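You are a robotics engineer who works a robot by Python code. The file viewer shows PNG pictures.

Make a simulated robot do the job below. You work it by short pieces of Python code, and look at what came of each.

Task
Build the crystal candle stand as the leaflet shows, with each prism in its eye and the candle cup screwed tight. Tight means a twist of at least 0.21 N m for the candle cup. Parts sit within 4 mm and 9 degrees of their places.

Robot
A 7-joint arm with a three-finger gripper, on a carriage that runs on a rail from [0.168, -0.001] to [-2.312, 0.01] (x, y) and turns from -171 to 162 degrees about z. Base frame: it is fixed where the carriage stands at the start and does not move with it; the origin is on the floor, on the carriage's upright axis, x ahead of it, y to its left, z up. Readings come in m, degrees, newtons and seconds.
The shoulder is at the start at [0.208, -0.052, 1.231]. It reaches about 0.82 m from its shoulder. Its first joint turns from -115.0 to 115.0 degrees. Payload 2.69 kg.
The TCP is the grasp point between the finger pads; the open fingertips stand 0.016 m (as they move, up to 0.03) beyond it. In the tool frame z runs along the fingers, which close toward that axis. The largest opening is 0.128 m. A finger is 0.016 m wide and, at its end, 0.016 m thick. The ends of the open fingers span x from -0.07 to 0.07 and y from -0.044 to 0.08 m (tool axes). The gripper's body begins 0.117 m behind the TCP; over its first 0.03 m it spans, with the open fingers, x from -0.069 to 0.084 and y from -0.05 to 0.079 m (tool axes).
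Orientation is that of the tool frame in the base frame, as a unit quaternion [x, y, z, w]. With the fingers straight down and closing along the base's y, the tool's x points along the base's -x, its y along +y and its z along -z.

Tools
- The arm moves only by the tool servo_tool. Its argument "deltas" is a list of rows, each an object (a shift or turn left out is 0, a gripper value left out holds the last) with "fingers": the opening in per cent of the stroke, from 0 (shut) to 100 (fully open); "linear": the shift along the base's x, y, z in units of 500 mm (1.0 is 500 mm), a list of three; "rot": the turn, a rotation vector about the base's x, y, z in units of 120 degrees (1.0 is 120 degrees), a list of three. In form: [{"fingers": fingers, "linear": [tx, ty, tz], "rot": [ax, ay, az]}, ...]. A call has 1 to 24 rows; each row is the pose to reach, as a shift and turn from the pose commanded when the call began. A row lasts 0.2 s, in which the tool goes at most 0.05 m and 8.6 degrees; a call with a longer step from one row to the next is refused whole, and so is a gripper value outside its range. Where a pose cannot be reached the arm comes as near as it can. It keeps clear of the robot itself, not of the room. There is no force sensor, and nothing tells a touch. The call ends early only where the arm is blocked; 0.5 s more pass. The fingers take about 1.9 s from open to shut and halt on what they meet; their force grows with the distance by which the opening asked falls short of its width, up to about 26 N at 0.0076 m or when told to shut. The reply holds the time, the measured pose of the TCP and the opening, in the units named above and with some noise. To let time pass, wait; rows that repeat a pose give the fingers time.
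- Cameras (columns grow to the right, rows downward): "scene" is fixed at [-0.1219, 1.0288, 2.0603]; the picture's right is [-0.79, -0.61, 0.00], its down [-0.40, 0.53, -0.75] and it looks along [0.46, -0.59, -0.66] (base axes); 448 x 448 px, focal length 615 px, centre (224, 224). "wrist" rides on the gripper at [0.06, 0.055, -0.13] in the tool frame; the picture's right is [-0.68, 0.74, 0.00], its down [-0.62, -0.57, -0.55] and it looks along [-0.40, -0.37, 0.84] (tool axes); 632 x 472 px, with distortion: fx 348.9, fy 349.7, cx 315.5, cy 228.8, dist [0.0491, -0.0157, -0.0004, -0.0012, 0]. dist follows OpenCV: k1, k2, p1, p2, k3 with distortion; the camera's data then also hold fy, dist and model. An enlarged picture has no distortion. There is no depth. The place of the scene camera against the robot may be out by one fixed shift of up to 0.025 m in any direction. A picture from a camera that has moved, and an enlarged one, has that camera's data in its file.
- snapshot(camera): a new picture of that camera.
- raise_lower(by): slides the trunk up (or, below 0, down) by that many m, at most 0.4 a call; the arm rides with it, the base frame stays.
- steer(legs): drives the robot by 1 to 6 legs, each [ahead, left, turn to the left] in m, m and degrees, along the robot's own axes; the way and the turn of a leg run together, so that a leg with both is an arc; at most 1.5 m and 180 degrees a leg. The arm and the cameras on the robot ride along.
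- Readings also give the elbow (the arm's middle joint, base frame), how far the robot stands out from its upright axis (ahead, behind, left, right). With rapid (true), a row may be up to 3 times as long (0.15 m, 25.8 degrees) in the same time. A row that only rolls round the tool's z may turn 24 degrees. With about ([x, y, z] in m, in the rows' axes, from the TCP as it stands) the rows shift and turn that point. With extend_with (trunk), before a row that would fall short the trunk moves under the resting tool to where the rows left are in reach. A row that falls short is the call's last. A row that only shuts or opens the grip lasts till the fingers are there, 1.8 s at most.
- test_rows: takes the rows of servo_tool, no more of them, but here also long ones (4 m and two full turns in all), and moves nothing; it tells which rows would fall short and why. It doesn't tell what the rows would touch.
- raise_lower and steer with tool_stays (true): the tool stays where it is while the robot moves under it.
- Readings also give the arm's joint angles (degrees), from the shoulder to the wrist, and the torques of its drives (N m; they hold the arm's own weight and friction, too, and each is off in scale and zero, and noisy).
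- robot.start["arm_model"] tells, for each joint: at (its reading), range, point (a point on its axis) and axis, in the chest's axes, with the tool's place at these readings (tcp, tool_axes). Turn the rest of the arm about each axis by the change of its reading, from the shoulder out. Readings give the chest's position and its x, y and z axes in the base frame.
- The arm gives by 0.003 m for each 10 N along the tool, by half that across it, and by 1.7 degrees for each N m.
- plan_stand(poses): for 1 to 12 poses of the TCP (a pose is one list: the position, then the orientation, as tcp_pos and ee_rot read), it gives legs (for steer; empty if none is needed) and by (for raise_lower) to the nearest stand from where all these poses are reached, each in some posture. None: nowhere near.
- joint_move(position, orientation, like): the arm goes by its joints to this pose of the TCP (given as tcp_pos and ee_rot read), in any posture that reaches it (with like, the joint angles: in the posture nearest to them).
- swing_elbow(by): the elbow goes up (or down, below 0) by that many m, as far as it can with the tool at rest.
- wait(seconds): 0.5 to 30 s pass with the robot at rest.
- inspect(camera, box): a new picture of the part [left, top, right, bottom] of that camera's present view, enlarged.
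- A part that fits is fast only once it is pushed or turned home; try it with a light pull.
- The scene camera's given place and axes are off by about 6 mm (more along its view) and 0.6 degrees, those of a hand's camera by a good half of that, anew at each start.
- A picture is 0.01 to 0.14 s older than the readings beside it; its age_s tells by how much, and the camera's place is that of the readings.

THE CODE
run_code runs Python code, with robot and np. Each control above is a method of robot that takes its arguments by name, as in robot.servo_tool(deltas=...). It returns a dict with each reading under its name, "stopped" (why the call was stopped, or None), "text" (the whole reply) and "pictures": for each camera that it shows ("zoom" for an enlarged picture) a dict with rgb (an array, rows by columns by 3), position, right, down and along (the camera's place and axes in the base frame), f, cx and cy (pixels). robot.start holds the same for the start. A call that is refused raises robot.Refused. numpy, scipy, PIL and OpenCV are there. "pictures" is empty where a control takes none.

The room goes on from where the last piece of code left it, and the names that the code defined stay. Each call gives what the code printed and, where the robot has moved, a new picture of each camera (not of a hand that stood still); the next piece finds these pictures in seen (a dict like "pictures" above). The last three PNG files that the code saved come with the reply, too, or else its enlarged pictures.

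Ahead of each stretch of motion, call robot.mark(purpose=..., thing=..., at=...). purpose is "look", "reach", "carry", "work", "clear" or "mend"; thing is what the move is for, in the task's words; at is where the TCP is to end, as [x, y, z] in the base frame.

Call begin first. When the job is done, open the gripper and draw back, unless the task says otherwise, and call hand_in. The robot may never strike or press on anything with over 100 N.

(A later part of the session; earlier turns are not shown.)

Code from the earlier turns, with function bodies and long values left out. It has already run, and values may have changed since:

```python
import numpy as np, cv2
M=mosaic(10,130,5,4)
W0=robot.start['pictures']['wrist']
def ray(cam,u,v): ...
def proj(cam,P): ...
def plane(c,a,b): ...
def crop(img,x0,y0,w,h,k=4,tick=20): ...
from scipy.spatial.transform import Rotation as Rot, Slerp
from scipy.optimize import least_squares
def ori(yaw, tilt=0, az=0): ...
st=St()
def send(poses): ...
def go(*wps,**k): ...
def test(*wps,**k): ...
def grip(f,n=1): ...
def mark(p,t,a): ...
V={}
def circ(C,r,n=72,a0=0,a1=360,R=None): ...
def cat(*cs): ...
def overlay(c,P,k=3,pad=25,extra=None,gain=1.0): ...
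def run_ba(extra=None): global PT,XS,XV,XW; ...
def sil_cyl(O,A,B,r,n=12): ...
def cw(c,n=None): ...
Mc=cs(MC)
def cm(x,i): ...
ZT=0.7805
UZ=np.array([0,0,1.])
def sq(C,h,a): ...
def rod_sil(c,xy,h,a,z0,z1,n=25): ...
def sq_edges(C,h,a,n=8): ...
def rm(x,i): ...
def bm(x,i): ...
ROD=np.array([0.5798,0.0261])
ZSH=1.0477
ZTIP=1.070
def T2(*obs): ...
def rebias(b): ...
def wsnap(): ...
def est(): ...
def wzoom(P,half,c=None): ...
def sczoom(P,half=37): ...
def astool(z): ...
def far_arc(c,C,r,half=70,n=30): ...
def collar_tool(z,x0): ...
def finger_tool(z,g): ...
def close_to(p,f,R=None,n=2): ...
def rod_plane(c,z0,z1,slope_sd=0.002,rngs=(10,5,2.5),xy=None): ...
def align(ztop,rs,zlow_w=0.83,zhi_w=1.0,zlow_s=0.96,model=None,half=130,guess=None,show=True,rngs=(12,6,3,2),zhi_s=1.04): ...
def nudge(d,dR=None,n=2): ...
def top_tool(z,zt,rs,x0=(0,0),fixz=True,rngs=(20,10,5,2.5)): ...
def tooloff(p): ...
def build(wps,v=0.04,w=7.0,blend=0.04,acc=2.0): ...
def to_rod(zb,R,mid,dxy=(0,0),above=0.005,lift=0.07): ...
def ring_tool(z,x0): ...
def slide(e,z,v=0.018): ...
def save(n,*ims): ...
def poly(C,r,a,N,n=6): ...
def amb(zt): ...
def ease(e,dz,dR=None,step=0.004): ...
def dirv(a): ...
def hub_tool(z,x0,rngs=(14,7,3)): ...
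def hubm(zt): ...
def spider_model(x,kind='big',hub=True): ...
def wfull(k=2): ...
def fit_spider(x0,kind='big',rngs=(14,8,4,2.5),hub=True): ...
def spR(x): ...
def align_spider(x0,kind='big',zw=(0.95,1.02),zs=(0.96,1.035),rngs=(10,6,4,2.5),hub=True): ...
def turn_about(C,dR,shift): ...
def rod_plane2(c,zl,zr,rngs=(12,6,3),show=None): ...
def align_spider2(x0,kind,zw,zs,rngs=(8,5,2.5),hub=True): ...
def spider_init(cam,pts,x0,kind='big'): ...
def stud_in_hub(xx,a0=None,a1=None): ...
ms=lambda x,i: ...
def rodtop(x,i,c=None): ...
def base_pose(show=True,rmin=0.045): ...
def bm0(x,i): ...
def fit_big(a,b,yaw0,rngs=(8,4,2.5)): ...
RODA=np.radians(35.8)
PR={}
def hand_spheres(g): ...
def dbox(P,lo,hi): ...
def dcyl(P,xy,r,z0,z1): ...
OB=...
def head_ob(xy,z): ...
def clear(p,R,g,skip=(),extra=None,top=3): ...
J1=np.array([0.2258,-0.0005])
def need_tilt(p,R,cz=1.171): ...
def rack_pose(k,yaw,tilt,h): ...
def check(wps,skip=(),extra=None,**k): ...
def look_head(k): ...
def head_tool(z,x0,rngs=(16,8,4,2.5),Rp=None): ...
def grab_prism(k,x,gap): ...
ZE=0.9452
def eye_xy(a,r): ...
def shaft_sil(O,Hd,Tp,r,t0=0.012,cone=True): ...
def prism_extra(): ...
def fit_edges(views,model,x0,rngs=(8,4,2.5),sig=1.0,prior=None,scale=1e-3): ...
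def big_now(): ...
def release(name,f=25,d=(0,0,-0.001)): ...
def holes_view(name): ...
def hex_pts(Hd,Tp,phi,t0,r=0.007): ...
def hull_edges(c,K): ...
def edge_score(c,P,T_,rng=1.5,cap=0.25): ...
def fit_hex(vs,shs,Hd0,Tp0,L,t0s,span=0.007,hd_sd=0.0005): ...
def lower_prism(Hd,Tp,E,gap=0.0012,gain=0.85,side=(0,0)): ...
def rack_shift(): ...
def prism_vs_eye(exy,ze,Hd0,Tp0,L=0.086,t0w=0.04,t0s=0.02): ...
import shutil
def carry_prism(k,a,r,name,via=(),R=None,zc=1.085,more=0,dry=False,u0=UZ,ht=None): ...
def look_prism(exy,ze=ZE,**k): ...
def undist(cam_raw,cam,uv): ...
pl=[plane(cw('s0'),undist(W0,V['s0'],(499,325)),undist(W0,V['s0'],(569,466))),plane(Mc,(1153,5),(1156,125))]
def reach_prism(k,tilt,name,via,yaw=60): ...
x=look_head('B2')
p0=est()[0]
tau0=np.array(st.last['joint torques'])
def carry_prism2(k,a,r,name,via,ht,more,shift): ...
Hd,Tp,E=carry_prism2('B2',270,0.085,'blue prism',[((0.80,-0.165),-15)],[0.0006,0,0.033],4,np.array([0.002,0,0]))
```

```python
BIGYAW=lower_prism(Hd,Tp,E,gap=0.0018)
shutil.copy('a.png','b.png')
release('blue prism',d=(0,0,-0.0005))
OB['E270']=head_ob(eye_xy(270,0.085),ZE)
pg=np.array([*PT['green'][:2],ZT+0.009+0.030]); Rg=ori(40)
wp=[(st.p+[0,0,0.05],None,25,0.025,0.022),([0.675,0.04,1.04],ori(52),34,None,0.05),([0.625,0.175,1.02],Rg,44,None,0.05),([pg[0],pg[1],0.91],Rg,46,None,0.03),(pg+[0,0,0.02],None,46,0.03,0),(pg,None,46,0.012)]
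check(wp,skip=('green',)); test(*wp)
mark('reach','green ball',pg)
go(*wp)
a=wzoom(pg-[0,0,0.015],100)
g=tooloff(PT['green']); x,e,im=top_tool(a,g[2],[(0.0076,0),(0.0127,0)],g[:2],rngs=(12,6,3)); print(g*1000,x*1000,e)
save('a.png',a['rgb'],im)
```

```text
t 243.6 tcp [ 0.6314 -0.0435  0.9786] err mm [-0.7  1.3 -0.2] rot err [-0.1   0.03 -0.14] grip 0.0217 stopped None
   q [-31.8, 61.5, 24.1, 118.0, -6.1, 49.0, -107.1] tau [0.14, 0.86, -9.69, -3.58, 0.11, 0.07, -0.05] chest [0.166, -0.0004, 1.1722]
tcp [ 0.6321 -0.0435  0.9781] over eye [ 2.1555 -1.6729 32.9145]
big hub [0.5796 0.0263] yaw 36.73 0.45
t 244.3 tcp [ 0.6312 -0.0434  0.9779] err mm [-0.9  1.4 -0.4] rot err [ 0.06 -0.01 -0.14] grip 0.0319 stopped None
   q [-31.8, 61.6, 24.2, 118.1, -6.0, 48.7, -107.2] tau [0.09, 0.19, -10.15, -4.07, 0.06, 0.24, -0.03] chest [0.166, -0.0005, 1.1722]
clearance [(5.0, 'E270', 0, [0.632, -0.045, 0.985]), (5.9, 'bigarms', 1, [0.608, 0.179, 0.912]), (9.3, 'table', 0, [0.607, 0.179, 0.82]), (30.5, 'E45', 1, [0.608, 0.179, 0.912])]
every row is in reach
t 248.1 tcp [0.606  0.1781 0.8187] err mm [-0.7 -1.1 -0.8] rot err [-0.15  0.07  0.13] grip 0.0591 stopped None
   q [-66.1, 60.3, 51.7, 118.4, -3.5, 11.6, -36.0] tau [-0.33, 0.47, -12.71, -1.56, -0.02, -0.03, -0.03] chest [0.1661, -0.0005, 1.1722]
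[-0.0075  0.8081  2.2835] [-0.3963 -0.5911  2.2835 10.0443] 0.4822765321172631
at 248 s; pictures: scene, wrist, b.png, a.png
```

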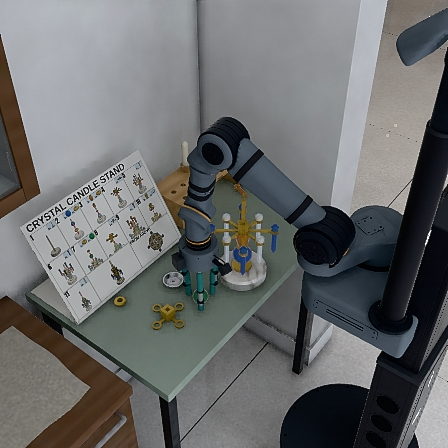

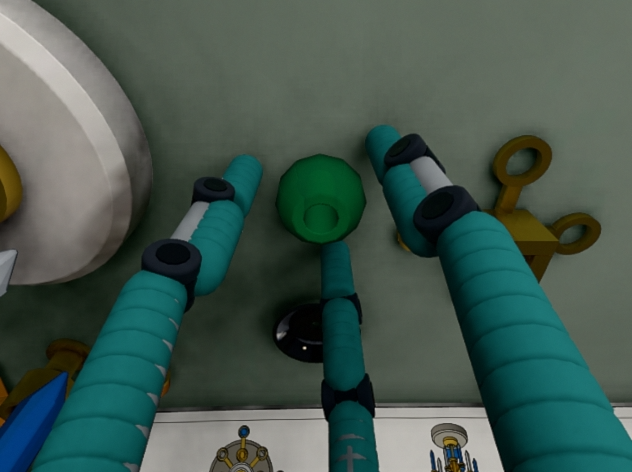

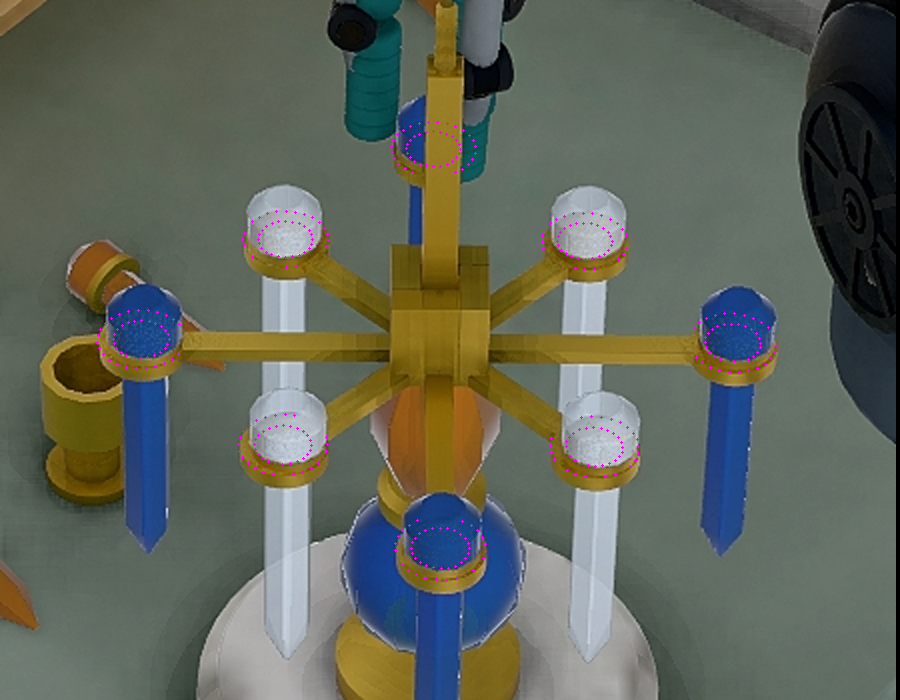

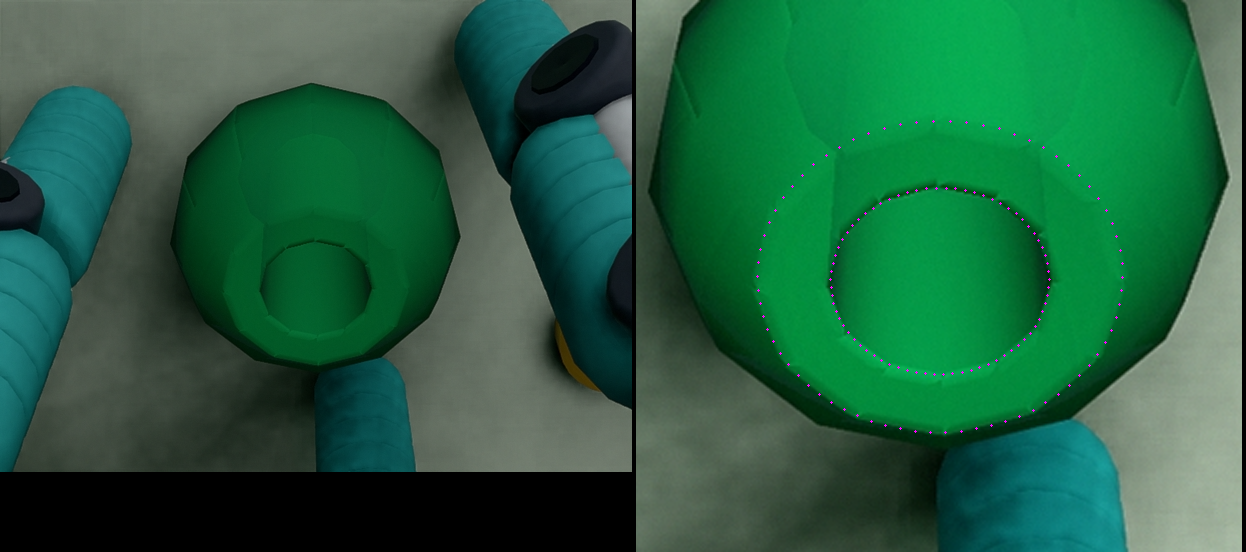

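```python
d=st.R.apply([x[0]-0.0003,x[1]-0.0002,0]); print(d*1000)
close_to(st.p+d,24)
x2,e,im2=top_tool(wzoom(pg-[0,0,0.015],100),g[2],[(0.0076,0),(0.0127,0)],(0,0),rngs=(12,6,3)); print(x2*1000,e)
OB.pop('green')
zb=g[2]+0.036; zt=ZTIP+zb; R=ori(85); xy=ROD
wp=[(st.p+[0,0.002,0.19],ori(42),None,None,0.04),([0.592,0.11,zt+0.03],ori(70),None,None,0.05),([*xy,zt+0.035],R,None,0.03,0.025),([*xy,zt+0.004],R,None,0.016,0),([*xy,ZSH+zb+0.0045],R,None,0.011)]
check(wp,skip=('rod','table'),extra=np.array([(0,0,0.02,0.021,9)])); test(*wp)
mark('carry','green ball',[*ROD,0.9705+zb])
go(*wp)
p=est()[0]; print(p)
e=align(p[2]-g[2],[(0.0076,0),(0.0127,0)],zlow_w=0.975,zhi_w=1.0,zlow_s=0.985,zhi_s=1.03,rngs=(8,5,3,2),guess=p,half=110)
```

```text
[ 1.042  -0.1584  0.    ]
t 249.4 tcp [0.6072 0.1795 0.8185] err mm [-0.6  0.5 -1. ] rot err [-0.15  0.07  0.13] grip 0.0423 stopped None
   q [-66.0, 60.1, 51.7, 118.2, -3.6, 11.8, -36.1] tau [-0.05, 0.25, -12.41, -2.08, 0.04, -0.05, -0.06] chest [0.1659, -0.0004, 1.1722]
[ 0.3572  0.1124  2.2835 10.0232] 0.44336868134038865
clearance [(10.0, 'bigarms', 2, [0.608, 0.179, 0.829]), (32.9, 'E45', 2, [0.608, 0.179, 0.829]), (79.0, 'bighub', 9, [0.58, 0.026, 1.09]), (101.0, 'E135', 9, [0.58, 0.026, 1.09])]
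every row is in reach
t 253.5 tcp [0.5801 0.0253 1.0887] err mm [ 0.3 -0.8 -1.8] rot err [ 0.23 -0.25 -0.27] grip 0.0423 stopped None
   q [-36.2, 53.4, -3.0, 124.1, -18.7, 68.9, -120.7] tau [0.31, -0.09, -5.7, -5.82, -0.09, 0.09, -0.02] chest [0.1656, 0.0001, 1.1716]
[0.58   0.0264 1.0889]
  rod [ 0.6  -0.05 -0.25] 0.06 part [0.5799 0.0273 0.0101] 0.3 off mm 0.25 n [-0.6896  0.7242  0.0005]
  rod [-0.41 -0.29  0.22] 0.18 part [0.5786 0.0266 0.0101] 0.31 off mm -0.18 n [0.8201 0.5722 0.0029]
part - rod (mm) [-0.2786  0.0786]  part tri (array([0.579 , 0.0269, 1.0871]), [0.0006050031783463571, 0.0006050031783463552])
at 253 s; pictures: scene, wrist, a.png
```

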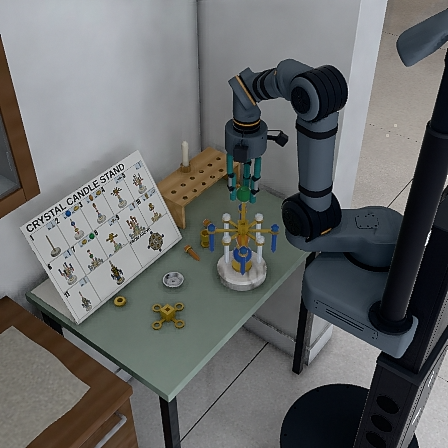

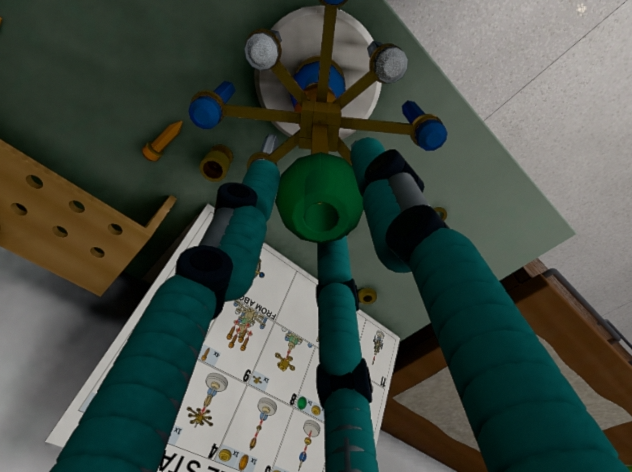

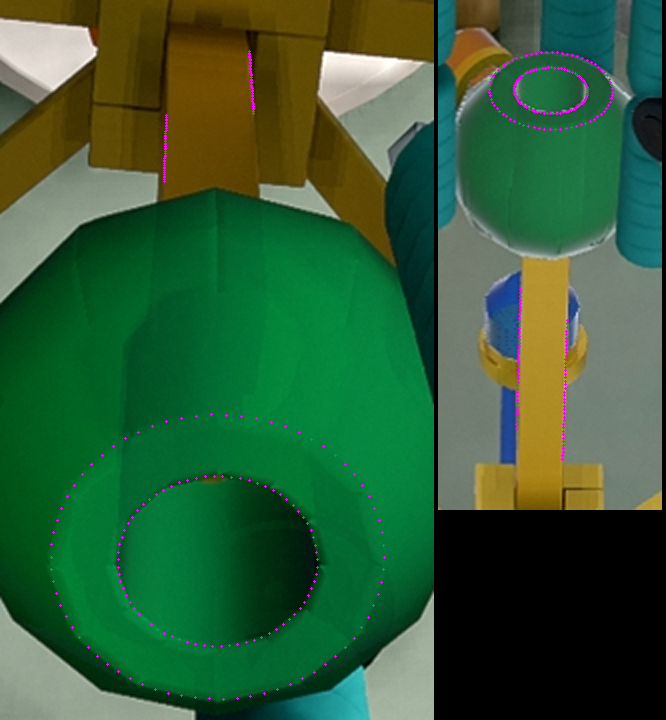

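```python
e=np.array([-0.0003,0.0001]); p0=est()[0]
ease(e,0.010)
p=est()[0]; print(p,(p-p0)*1000)
e=align(p[2]-g[2],[(0.0076,0),(0.0127,0)],zlow_w=0.972,zhi_w=0.99,zlow_s=0.985,zhi_s=1.02,rngs=(8,5,3,2),guess=p,half=110)
```

```text
t 254.5 tcp [0.5811 0.0257 1.0799] err mm [ 1.  -0.3 -0.6] rot err [ 0.23 -0.25 -0.27] grip 0.0423 stopped None
   q [-36.3, 53.6, -2.0, 125.5, -17.8, 66.2, -119.9] tau [-0.51, 0.67, -6.34, -5.22, 0.05, 0.0, -0.01] chest [0.1657, 0.0002, 1.1716]
[0.5812 0.026  1.0798] [ 1.2454 -0.3732 -9.0801]
  rod [-0.23  0.02 -0.31] 0.05 part [0.5813 0.026  0.01  ] 0.26 off mm -0.84 n [-0.7003  0.7138 -0.0002]
  rod [-0.37 -0.29  0.17] 0.26 part [0.5796 0.0256 0.0101] 0.3 off mm 0.02 n [0.8201 0.5722 0.0029]
part - rod (mm) [ 0.4991 -0.6862]  part tri (array([0.5803, 0.0257, 1.0778]), [0.0007523563584075528, 0.0007523563584074603])
at 255 s; pictures: scene, wrist, a.png
```

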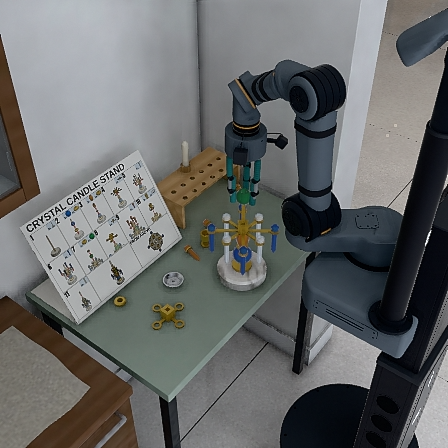

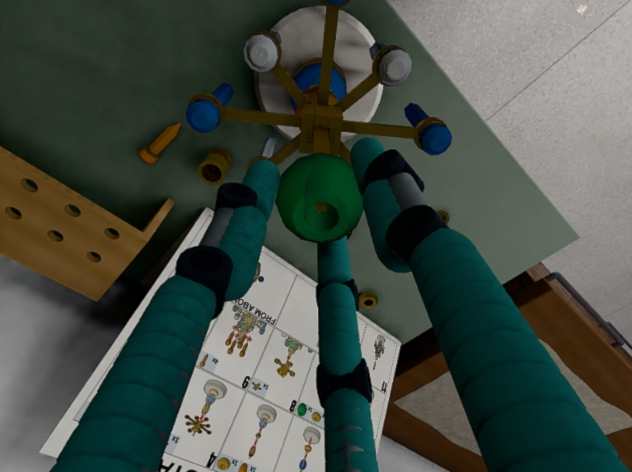

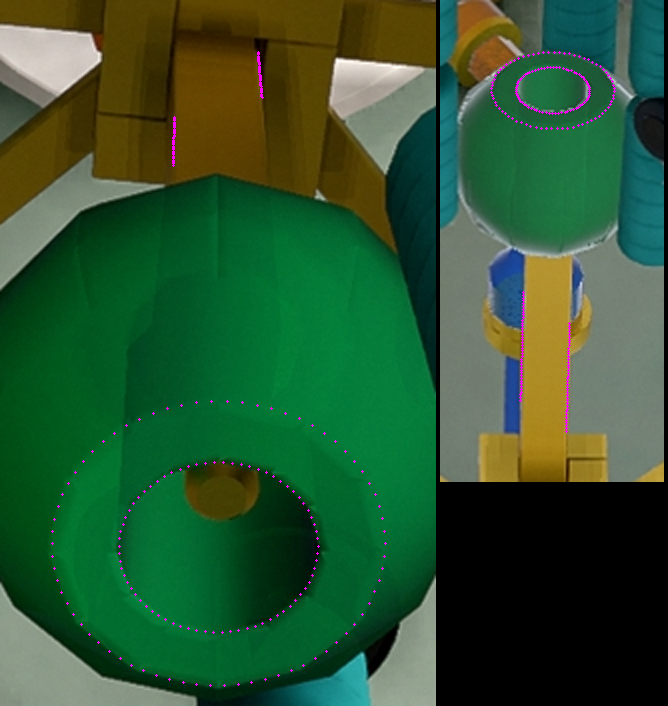

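```python
slide(e*0.6,st.p[2]-0.0702)
print(est()[0])
mark('clear','green ball',[*ROD,1.125])
grip(43)
pr=np.array([*PT['ring1'][:2],ZT+0.0035+0.030])
mark('reach','brass ring',pr)
wp=[([*ROD,1.13],),([0.65,0.14,1.115],ori(90),40),([pr[0]-0.003,pr[1]-0.003,0.90],ori(90),36,None,0.04),(pr+[0,0,0.02],None,36,0.03,0),(pr,None,36,0.012)]
check(wp,skip=('ring1','rod')); test(*wp)
go(*wp,blend=0.05,acc=2)
a=wzoom(pr-[0,0,0.025],100); b=sczoom([*ROD,0.97],37)
g=tooloff([*PT['ring1'][:2],ZT]); x,e,im=ring_tool(a,g); print(g*1000,x*1000,e)
save('a.png',im,b['rgb'])
```

```text
t 256.4 tcp [0.5794 0.0251 1.0093] err mm [-0.5 -1.2 -1. ] rot err [ 0.23 -0.25 -0.27] grip 0.0423 stopped None
   q [-37.6, 55.4, 7.2, 135.0, -11.0, 43.9, -113.9] tau [0.3, 0.27, -7.04, -4.32, 0.07, -0.08, -0.01] chest [0.1655, 0.0001, 1.1716]
[0.5797 0.0252 1.0091]
t 256.9 tcp [0.5797 0.025  1.0096] err mm [-0.2 -1.3 -0.7] rot err [ 0.23 -0.25 -0.27] grip 0.0555 stopped None
   q [-37.5, 55.4, 7.1, 134.9, -11.1, 43.9, -113.9] tau [-0.14, 0.32, -6.6, -3.92, 0.07, -0.07, 0.02] chest [0.1656, 0.0001, 1.1716]
clearance [(3.5, 'table', 0, [0.775, 0.319, 0.814]), (7.0, 'leaflet', 0, [0.775, 0.319, 0.814]), (22.4, 'bighub', 0, [0.58, 0.026, 1.02]), (30.1, 'easel', 0, [0.774, 0.318, 0.843])]
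every row is in reach
t 261.2 tcp [0.7736 0.3189 0.8148] err mm [-1.1  0.2  0.8] rot err [-0.16 -0.16  0.  ] grip 0.0455 stopped None
   q [-46.6, 22.1, 73.7, 56.6, -15.7, 58.0, -80.5] tau [-0.15, 0.5, -16.52, -4.49, 0.06, -0.05, -0.01] chest [0.1638, -0.0012, 1.172]
[ 0.8691 -1.2664 34.1938] [ 0.8887 -1.3156 33.7696] 0.13023655313725324
at 261 s; pictures: scene, wrist, a.png
```

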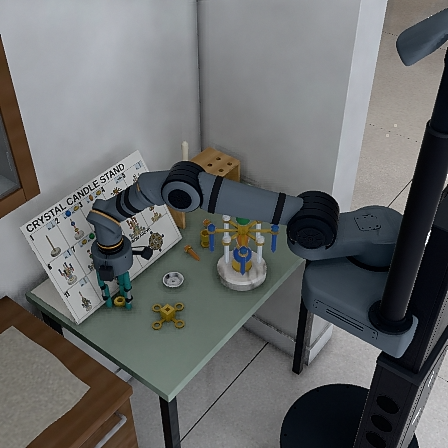

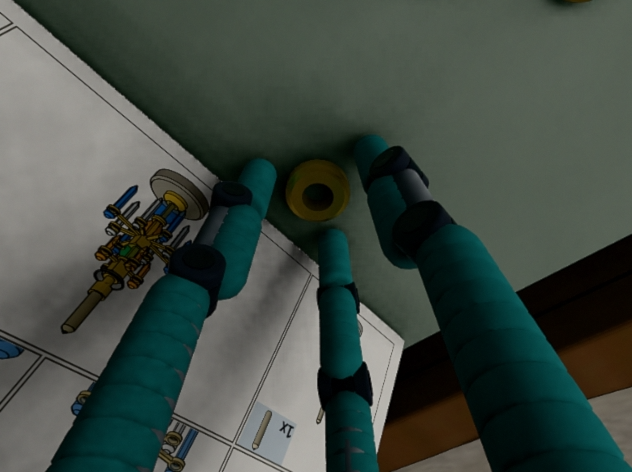

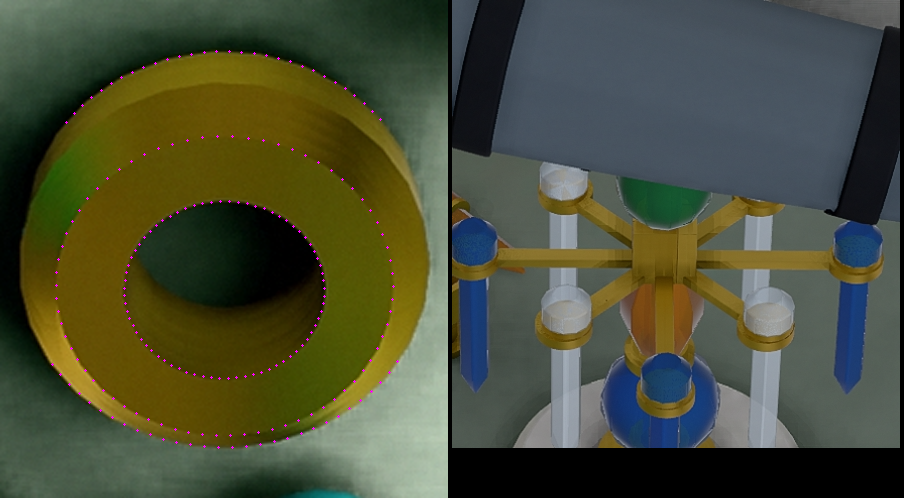

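```python
d=st.R.apply([x[0]-0.0004,x[1]-0.0003,0]); d[2]=-(np.clip((x[2]+g[2])/2,0.030,0.036)-0.0308); print(d*1000)
close_to(st.p+d,16)
x2,e,im2=ring_tool(wzoom(pr-[0,0,0.025],100),[0.0004,0.0003,0.0308]); print(x2*1000,e)
OB.pop('ring1'); OB['stack']=lambda P:dcyl(P,ROD,0.022,0.97,1.019)
zb=float(np.clip(x2[2],0.029,0.033))
wp=to_rod(zb,ori(90),(0.65,0.13),(0,0.0005),lift=0.10,above=0.0045); wp[0]=(st.p+[-0.004,-0.003,0.10],None,None,None,0.05)
check(wp,skip=('rod','table'))
mark('carry','brass ring',[*ROD,1.0062+zb])
go(*wp)
p=est()[0]; print(p)
def ring_align(zb):
    p=est()[0]; zt=p[2]-zb+0.012
    e=align(zt,[(0.0077,0),(0.013,0)],zlow_w=1.008,zhi_w=1.022,zlow_s=1.01,zhi_s=1.028,rngs=(8,5,3,2),guess=p,half=70)
    return e
e=ring_align(zb)
```

```text
[ 1.6156 -0.4887 -3.1817]
t 262.3 tcp [0.7763 0.3178 0.8112] err mm [ 0.  -0.4  0.4] rot err [-0.16 -0.16  0.  ] grip 0.0311 stopped None
   q [-45.9, 21.5, 74.7, 55.4, -15.7, 58.2, -80.7] tau [-0.11, 0.4, -17.38, -4.81, -0.02, -0.03, 0.0] chest [0.1639, -0.0012, 1.172]
[ 0.5826  0.1666 28.9602] 0.14799529512975002
clearance [(14.4, 'leaflet', 0, [0.776, 0.318, 0.821]), (18.5, 'easel', 0, [0.776, 0.318, 0.821]), (33.5, 'stack', 0, [0.58, 0.027, 1.081]), (82.0, 'bighub', 0, [0.58, 0.027, 1.081])]
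t 266.7 tcp [0.5789 0.0265 1.0811] err mm [-0.9 -0.1 -0.1] rot err [-0.16 -0.16  0.  ] grip 0.0311 stopped None
   q [-35.4, 52.0, -2.8, 126.4, -18.0, 66.0, -124.1] tau [-0.22, 0.32, -6.14, -5.07, 0.02, -0.03, -0.04] chest [0.1646, -0.0004, 1.1722]
[0.5783 0.027  1.0805]
  rod [-0.27  0.02  0.98] 0.06 part [0.5774 0.0267 0.01  ] 0.11 off mm 2.42 n [-0.7317  0.6816 -0.0002]
  rod [-0.39  0.03  0.24] 0.04 part [0.5774 0.0274 0.01  ] 0.21 off mm -0.84 n [ 0.8186  0.5744 -0.0003]
part - rod (mm) [-2.0085  1.3963]  part tri (array([0.5777, 0.0269, 1.063 ]), [8.50257033447029e-05, 8.502570334474519e-05])
at 267 s; pictures: scene, wrist, a.png
```

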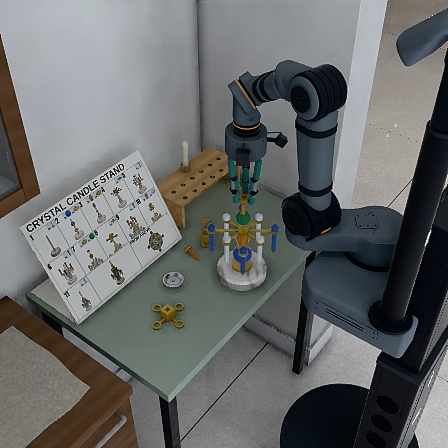

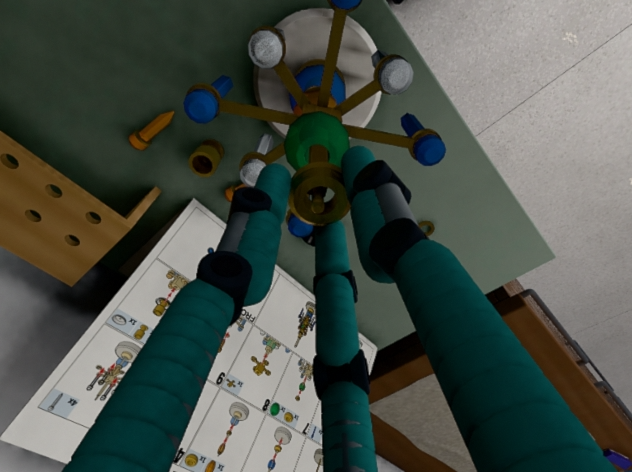

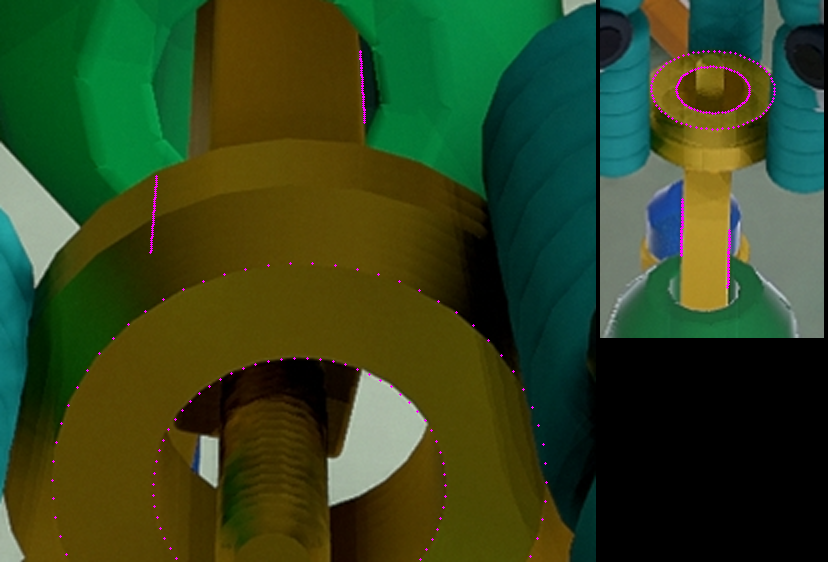

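```python
def stud_plane(c,z0,z1,top=True,span=0.004):
    d=ROD-c['position'][:2]; d/=np.linalg.norm(d); u=np.array([-d[1],d[0],0]); w=np.r_[d,0]
    def m(x,i):
        C=np.r_[ROD,0]+u*x[0]; out=[sil_cyl(c['position'],C+UZ*z0,C+UZ*z1,0.00295,15)]
        if top: out.append(circ(C+w*x[1]+UZ*ZTIP,0.002,20))
        return cat(*out)
    _,s,t=max((edge_score(c,*m([s,t],0),1.5,0.3),s,t) for s in np.arange(-span,span,0.0001) for t in (np.arange(-0.003,0.003,0.0002) if top else [0]))
    x,e=fit_edges([c],m,[s,t],rngs=(3,2),prior=lambda x:np.r_[(x[1]-t)/0.001]); return u,u[:2]@ROD+x[0],x,e,m(x,0)[0]
def ring_align(zb,zw=(1.056,1.068),zs=(1.01,1.028)):
    p=est()[0]; zt=p[2]-zb+0.012
    a=wzoom([*ROD,zt],53); b=sczoom([*ROD,zt-0.02],30); rows=[];rhs=[];ims=[]
    for i,c in enumerate((a,b)):
        if i==0: n,d,xr,er,Pr=stud_plane(c,*zw)
        else: n,d,xr,er,Pr=rod_plane2(c,zs,zs,rngs=(5,3,2))
        m=lambda x,i: cat(circ([x[0],x[1],zt],0.0077*x[2]/1e-2),circ([x[0],x[1],zt],0.013*x[2]/1e-2))
        x,e=fit_edges([c],m,[p[0],p[1],1e-2],rngs=(20,10,5,2.5) if i==0 else (8,4,2),prior=lambda x:np.r_[(x[2]-1e-2)/1e-4])
        rows.append(n[:2]); rhs.append(n[:2]@x[:2]-d); ims.append(overlay(c,np.vstack([Pr,m(x,0)[0]]),2+i,gain=1.5)); print('  rod',xr*1000,round(er,2),'off',rhs[-1]*1000,round(e,2))
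    e=np.linalg.solve(rows,rhs); print('part - rod',e*1000); save('a.png',*ims); return e
e=ring_align(zb); shutil.copy('a.png','b.png')
assert np.linalg.norm(e-[-0.0014,0.0005])<0.0006
p0=est()[0]; ease(e*0.8,0.011); p=est()[0]; print((p-p0)*1000)
e=ring_align(zb,zs=(1.01,1.02))
```

```text
rod [ 0.7788 -0.1953] 0.24 off 1.336081862122418 0.35
  rod [-0.4263] 0.34 off -0.8596941122374635 0.22
part - rod [-1.3825  0.4735]
t 267.9 tcp [0.5808 0.0254 1.0704] err mm [-0.1 -0.8  0.2] rot err [-0.08 -0.08  0.  ] grip 0.0311 stopped None
   q [-35.4, 52.0, -1.3, 127.4, -17.0, 63.0, -123.2] tau [0.35, 0.25, -6.65, -5.1, -0.12, -0.21, -0.05] chest [0.1647, -0.0004, 1.1722]
[  2.6034  -0.9624 -10.9064]
  rod [-0.2308 -0.3958] 0.2 off -0.5968297133179812 0.33
  rod [-0.477] 0.52 off 1.0310029078867133 0.18
part - rod [1.0452 0.3055]
at 268 s; pictures: scene, wrist, b.png, a.png
```

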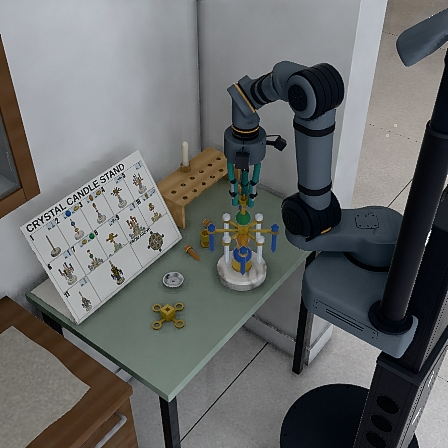

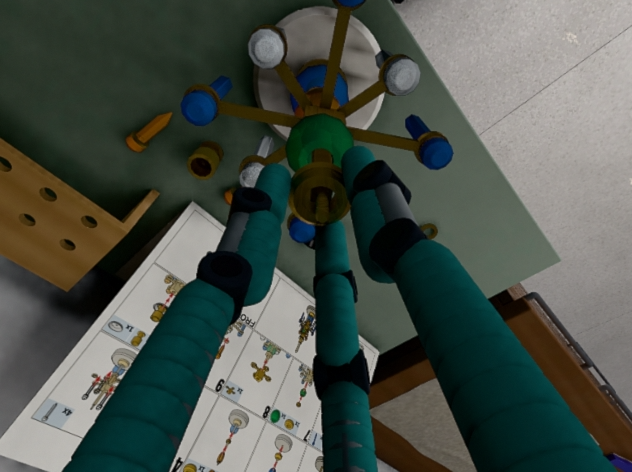

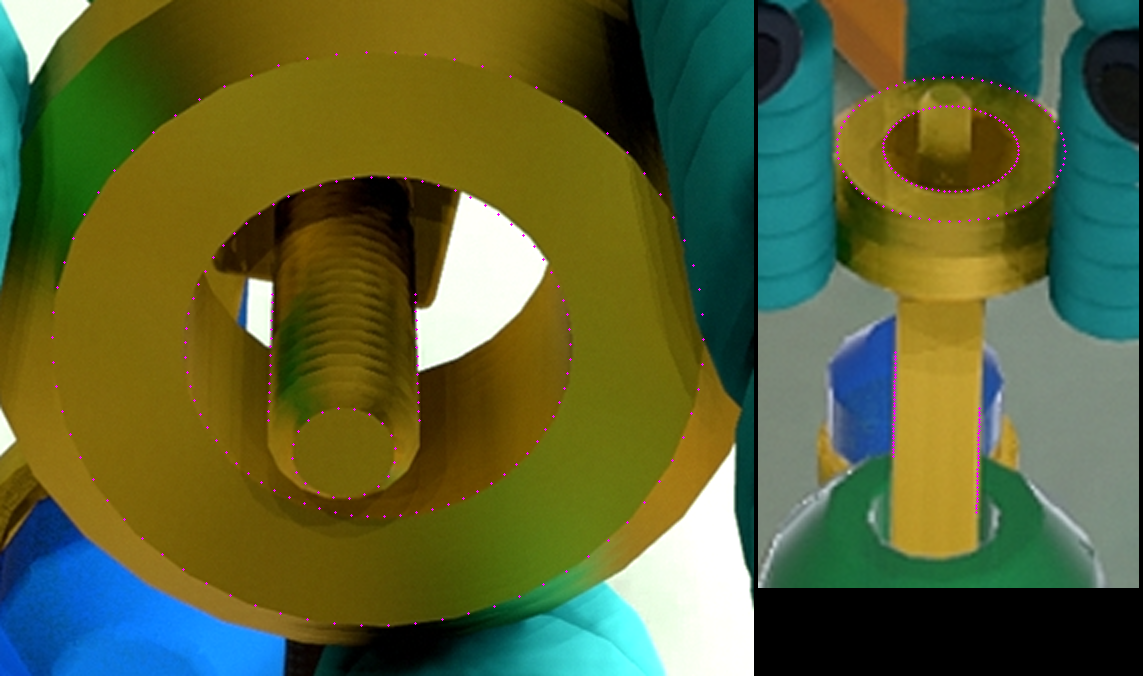

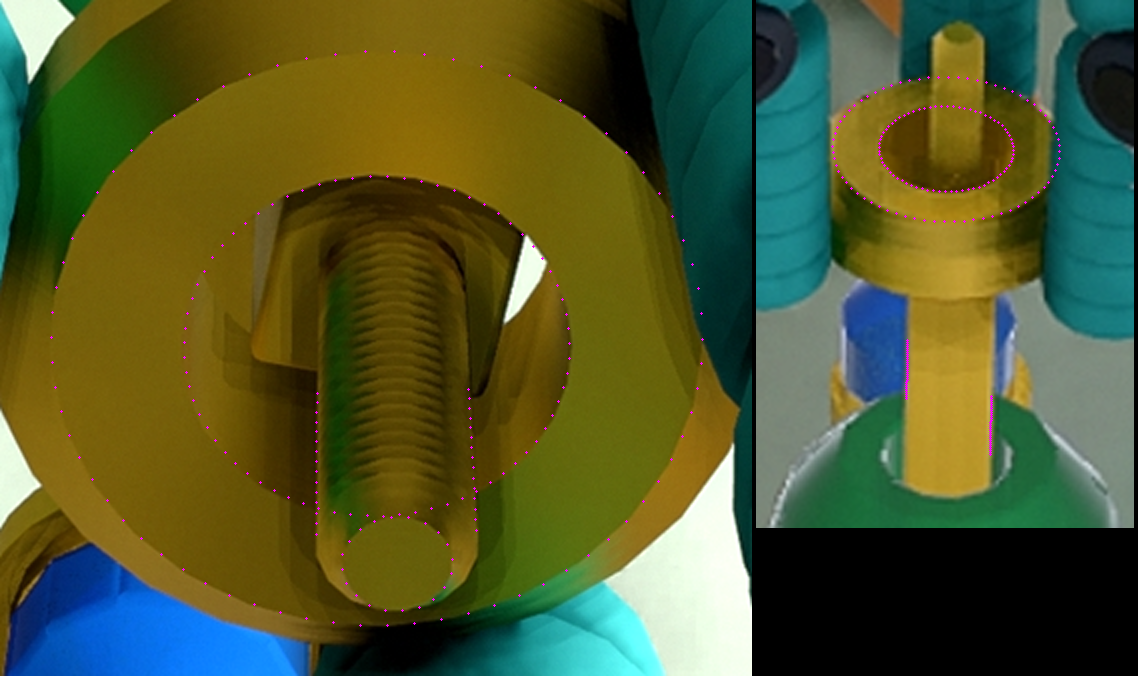

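```python
def sqdist(p,h=0.014):
    d=np.abs(p)-h; return np.linalg.norm(np.maximum(d,0))+min(d.max(),0)
for th in np.arange(0,30.1,1.5):
    def f(x):
        return [sqdist(dirv(th+120*k)[:2]*x[0]-x[1:])-0.008 for k in range(3)]
    s=least_squares(f,[0.025,0.002,0],x_scale=1e-3); C=[dirv(th+120*k)[:2]*s.x[0]-s.x[1:] for k in range(3)]
    print(th,np.round(s.x*1000,2),[np.round(c*1000,1).tolist() for c in C])
```

```text
0.0 [25.18  3.18  0.  ] [[22.0, -0.0], [-15.8, 21.8], [-15.8, -21.8]]
1.5 [25.17  3.16 -0.2 ] [[22.0, 0.9], [-16.3, 21.7], [-15.2, -21.9]]
3.0 [25.14  3.1  -0.41] [[22.0, 1.7], [-16.8, 21.5], [-14.5, -22.0]]
4.5 [25.09  3.01 -0.65] [[22.0, 2.6], [-17.2, 21.3], [-13.8, -22.0]]
6.0 [25.04  2.9  -0.88] [[22.0, 3.5], [-17.6, 21.1], [-13.1, -22.0]]
7.5 [25.    2.78 -1.1 ] [[22.0, 4.4], [-18.0, 20.9], [-12.4, -22.0]]
9.0 [24.96  2.66 -1.3 ] [[22.0, 5.2], [-18.4, 20.7], [-11.6, -22.0]]
10.5 [24.93  2.52 -1.5 ] [[22.0, 6.0], [-18.7, 20.5], [-10.8, -22.0]]
12.0 [24.92  2.37 -1.7 ] [[22.0, 6.9], [-19.0, 20.2], [-10.1, -22.0]]
13.5 [24.9   2.21 -1.88] [[22.0, 7.7], [-19.4, 19.9], [-9.3, -22.0]]
15.0 [24.9   2.05 -2.05] [[22.0, 8.5], [-19.7, 19.7], [-8.5, -22.0]]
16.5 [24.9   1.88 -2.21] [[22.0, 9.3], [-19.9, 19.4], [-7.7, -22.0]]
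18.0 [24.92  1.7  -2.37] [[22.0, 10.1], [-20.2, 19.0], [-6.9, -22.0]]
19.5 [24.93  1.5  -2.52] [[22.0, 10.8], [-20.5, 18.7], [-6.0, -22.0]]
21.0 [24.96  1.3  -2.66] [[22.0, 11.6], [-20.7, 18.4], [-5.2, -22.0]]
22.5 [25.    1.1  -2.78] [[22.0, 12.4], [-20.9, 18.0], [-4.4, -22.0]]
24.0 [25.04  0.88 -2.9 ] [[22.0, 13.1], [-21.1, 17.6], [-3.5, -22.0]]
25.5 [25.09  0.65 -3.01] [[22.0, 13.8], [-21.3, 17.2], [-2.6, -22.0]]
27.0 [25.14  0.41 -3.1 ] [[22.0, 14.5], [-21.5, 16.8], [-1.7, -22.0]]
28.5 [25.17  0.2  -3.16] [[21.9, 15.2], [-21.7, 16.3], [-0.9, -22.0]]
30.0 [25.18  0.   -3.18] [[21.8, 15.8], [-21.8, 15.8], [-0.0, -22.0]]
at 268 s; pictures: none, as the robot has not moved
```

```python
slide(e*0.7,st.p[2]-0.0328,v=0.012)
print(est()[0])
mark('clear','brass ring',[*ROD,1.125])
grip(36)
ys=41.9; fa=ys+90
ps=np.array([*PT['small'][:2],ZT+0.008+0.030])+dirv(fa)*0.0029
mark('reach','four-armed hub',ps)
wp=[([*ROD,1.13],),([0.61,0.15,1.115],ori(65),42),([ps[0],ps[1]-0.003,0.91],ori(ys),45,None,0.04),(ps+[0,0,0.02],None,45,0.03,0),(ps,None,45,0.012)]
check(wp,skip=('small','rod','stack')); test(*wp)
go(*wp,blend=0.05,acc=2)
a=wzoom(ps-[0,0,0.015],130); b=sczoom([*ROD,0.99],37)
def hub_tool(z,x0,rngs=(14,7,3)):
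    c=astool(z); zt=x0[2]
    m=lambda x,i: cat(sq_edges([x[0],x[1],zt],0.0055,x[2]*100),sq_edges([x[0],x[1],zt],0.014,x[2]*100,14))
    x,e=fit_edges([c],m,[x0[0],x0[1],x0[3]],rngs=rngs); return np.r_[x[:2],zt,x[2]],e,overlay(c,m(x,0)[0],2,pad=40,gain=1.8)
g=tooloff([*PT['small'][:2],ZT+0.03]); x,e,im=hub_tool(a,[*g,np.radians(180+ys+3.1)/100]); print(g*1000,x*1000,np.degrees(x[3]*100)%90,e)
save('a.png',a['rgb'],im,b['rgb'])
```

```text
t 269.2 tcp [0.581  0.0273 1.0374] err mm [0.7 1.2 0. ] rot err [-0.16 -0.16  0.  ] grip 0.0311 stopped None
   q [-36.3, 52.9, 2.4, 132.4, -14.0, 52.5, -119.9] tau [-0.82, 0.2, -6.85, -4.56, 0.31, 0.08, -0.09] chest [0.1647, -0.0006, 1.1722]
[0.5804 0.0281 1.0364]
t 270.0 tcp [0.5809 0.0274 1.0374] err mm [0.6 1.3 0. ] rot err [-0.16 -0.16  0.  ] grip 0.0465 stopped None
   q [-36.2, 52.9, 2.4, 132.4, -14.0, 52.5, -120.0] tau [0.06, 0.4, -6.49, -4.73, -0.02, 0.0, -0.06] chest [0.1647, -0.0004, 1.1722]
clearance [(8.2, 'table', 0, [0.638, 0.278, 0.818]), (47.3, 'bighub', 0, [0.58, 0.026, 1.047]), (59.2, 'E135', 0, [0.58, 0.026, 1.047]), (62.9, 'bigarms', 0, [0.624, 0.214, 1.01])]
every row is in reach
t 274.0 tcp [0.6376 0.2782 0.8183] err mm [-0.3  0.2 -0.2] rot err [-0.07 -0.15 -0.06] grip 0.0581 stopped None
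   q [-68.9, 49.1, 56.6, 101.1, -6.8, 25.7, -27.9] tau [-0.39, 0.69, -14.13, -2.73, 0.08, -0.07, -0.05] chest [0.1658, -0.0005, 1.1731]
[ 0.3572 -3.4207  7.2695] [-0.0111 -3.132   7.2695 39.3334] 45.36404870779023 0.41389089088839687
at 274 s; pictures: scene, wrist, a.png
```

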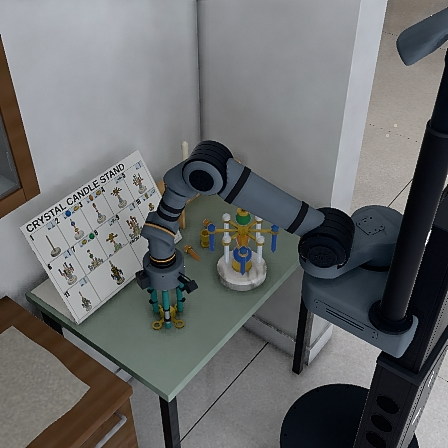

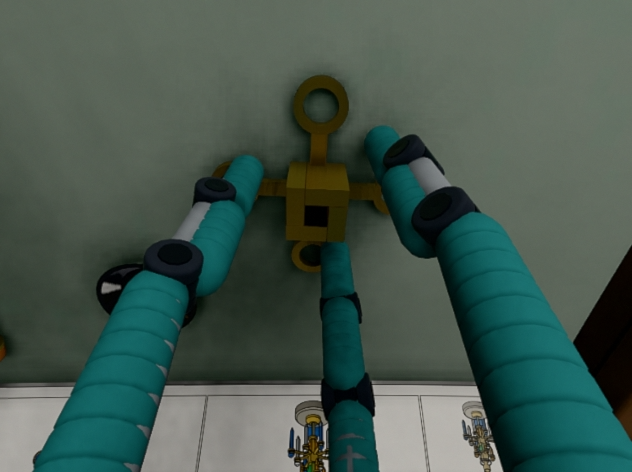

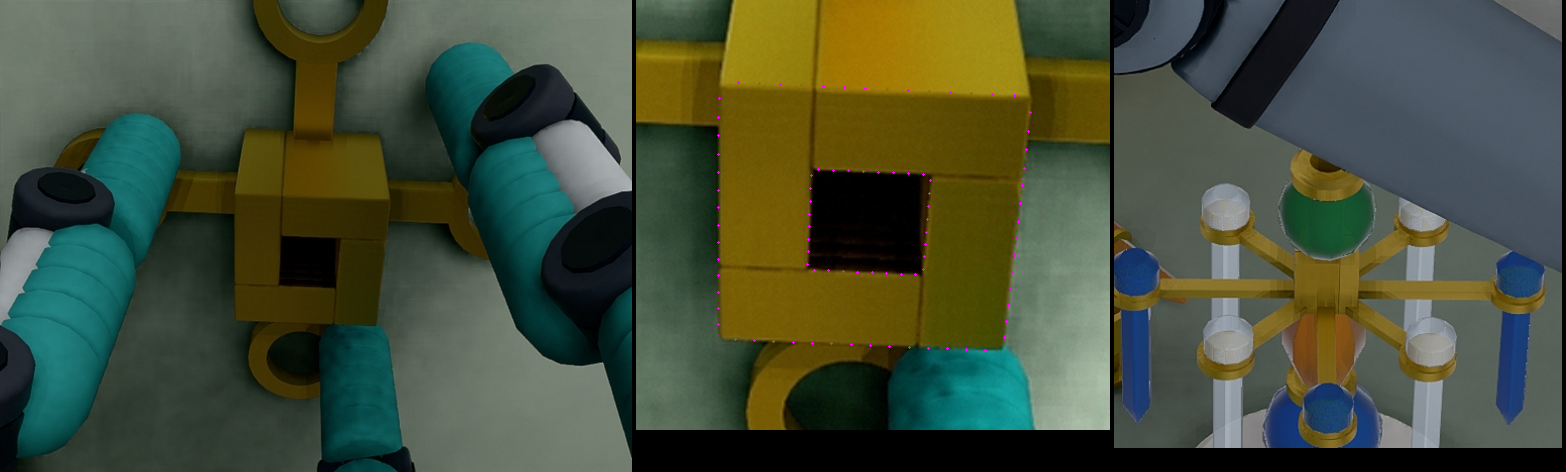

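```python
close_to(st.p+st.R.apply([x[0]-0.0004,x[1]+0.0027,0]),15)
x2,e,im2=hub_tool(wzoom(ps-[0,0,0.015],130),[0.0003,-0.0028,x[2],x[3]]); print(x2*1000,np.degrees(x2[3]*100)%90,e)
OB.pop('small')
yf=35.8-(180-np.degrees(x2[3]*100)); print(yf)
Rs=ori(yf); off=Rs.apply([x2[0]-0.0004,x2[1]-0.0002,0])[:2]; xy=ROD-off; zb=x2[2]+0.03; zt=ZTIP+zb
wp=[(st.p+[0,0,0.16],None,None,None,0.06),([0.605,0.15,zt+0.03],ori(yf-12),None,None,0.06),([*xy,zt+0.03],Rs,None,0.03,0.02),([*xy,zt+0.004],Rs,None,0.012)]
ext=np.array([(*(dirv(a_)*0.042+[0,-0.003,0.035]),0.0125,9) for a_ in (45,135,225,315)])
check(wp,skip=('table','rod'),extra=ext); test(*wp)
mark('carry','four-armed hub',[*xy,1.0182+zb])
go(*wp)
p=est()[0]; print(p)
xsp=fit_spider([*(p[:2]+off),p[2]-zb,RODA/100,0,0],'small',rngs=(14,8,4,2.5))
```

```text
t 275.2 tcp [0.638  0.2779 0.8189] err mm [-0.5 -0.   0.4] rot err [-0.07 -0.15 -0.06] grip 0.0336 stopped None
   q [-68.9, 49.1, 56.8, 101.1, -6.9, 25.6, -27.8] tau [-0.19, 0.32, -14.09, -2.95, 0.08, -0.08, -0.14] chest [0.1657, -0.0006, 1.1731]
[ 0.2681 -2.5849  7.2695 39.4254] 45.89107477835799 0.2697026461769549
81.69107477835799
clearance [(48.1, 'stack', 9, [0.577, 0.026, 1.111]), (51.6, 'pan', 9, [0.638, 0.278, 0.828]), (79.0, 'bigarms', 9, [0.627, 0.233, 1.035]), (93.9, 'E45', 9, [0.62, 0.208, 1.065])]
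every row is in reach
t 279.2 tcp [0.5776 0.027  1.1114] err mm [0.6 0.6 0.1] rot err [-0.01 -0.16  0.03] grip 0.0345 stopped None
   q [-32.8, 48.4, -6.4, 122.1, -21.2, 75.6, -118.0] tau [-0.43, 0.37, -5.94, -5.58, 0.01, -0.07, -0.02] chest [0.1639, -0.0009, 1.171]
[0.578  0.0278 1.1112]
spider [0.5788 0.0276 1.0741] yaw 32.83 tilt [1.56 0.61] wrist shift [1.1705 0.6783 0.1353] 0.2261093446436388
at 279 s; pictures: scene, wrist, a.png
```

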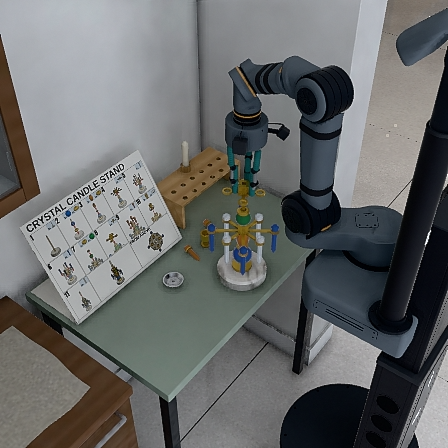

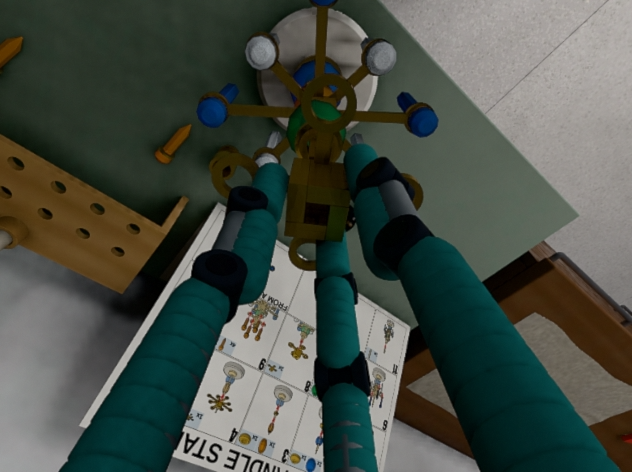

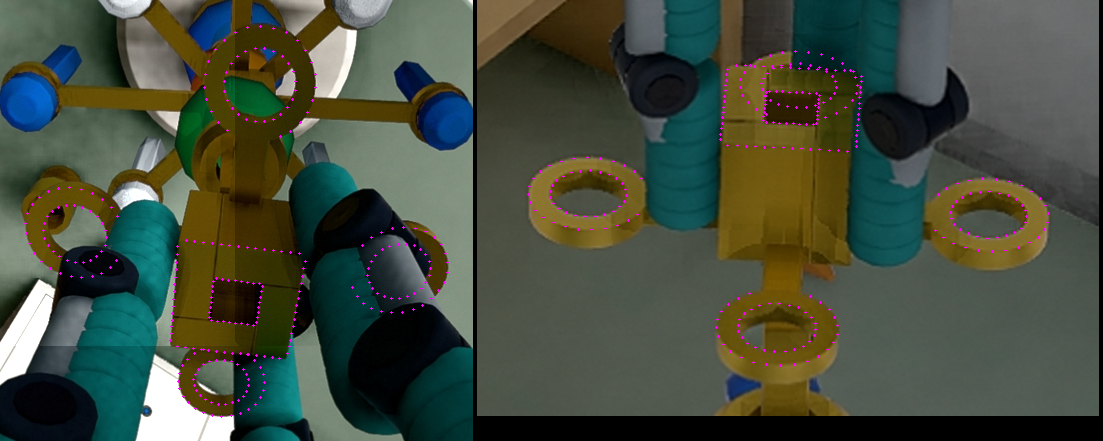

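```python
import inspect as _i
xsp=fit_spider(xsp[:6],'small',rngs=(8,4,2.5))
print(est()[0],st.p)
w=wfull(2); s=sczoom([*ROD,1.02],60); save('b.png',w['rgb'],s['rgb'])
```

```text
spider [0.5788 0.0276 1.0741] yaw 32.82 tilt [1.55 0.61] wrist shift [1.1657 0.6592 0.1551] 0.23065531730022845
[0.578  0.0278 1.1112] [0.577  0.0264 1.1113]
at 279 s; pictures: a.png, b.png
```

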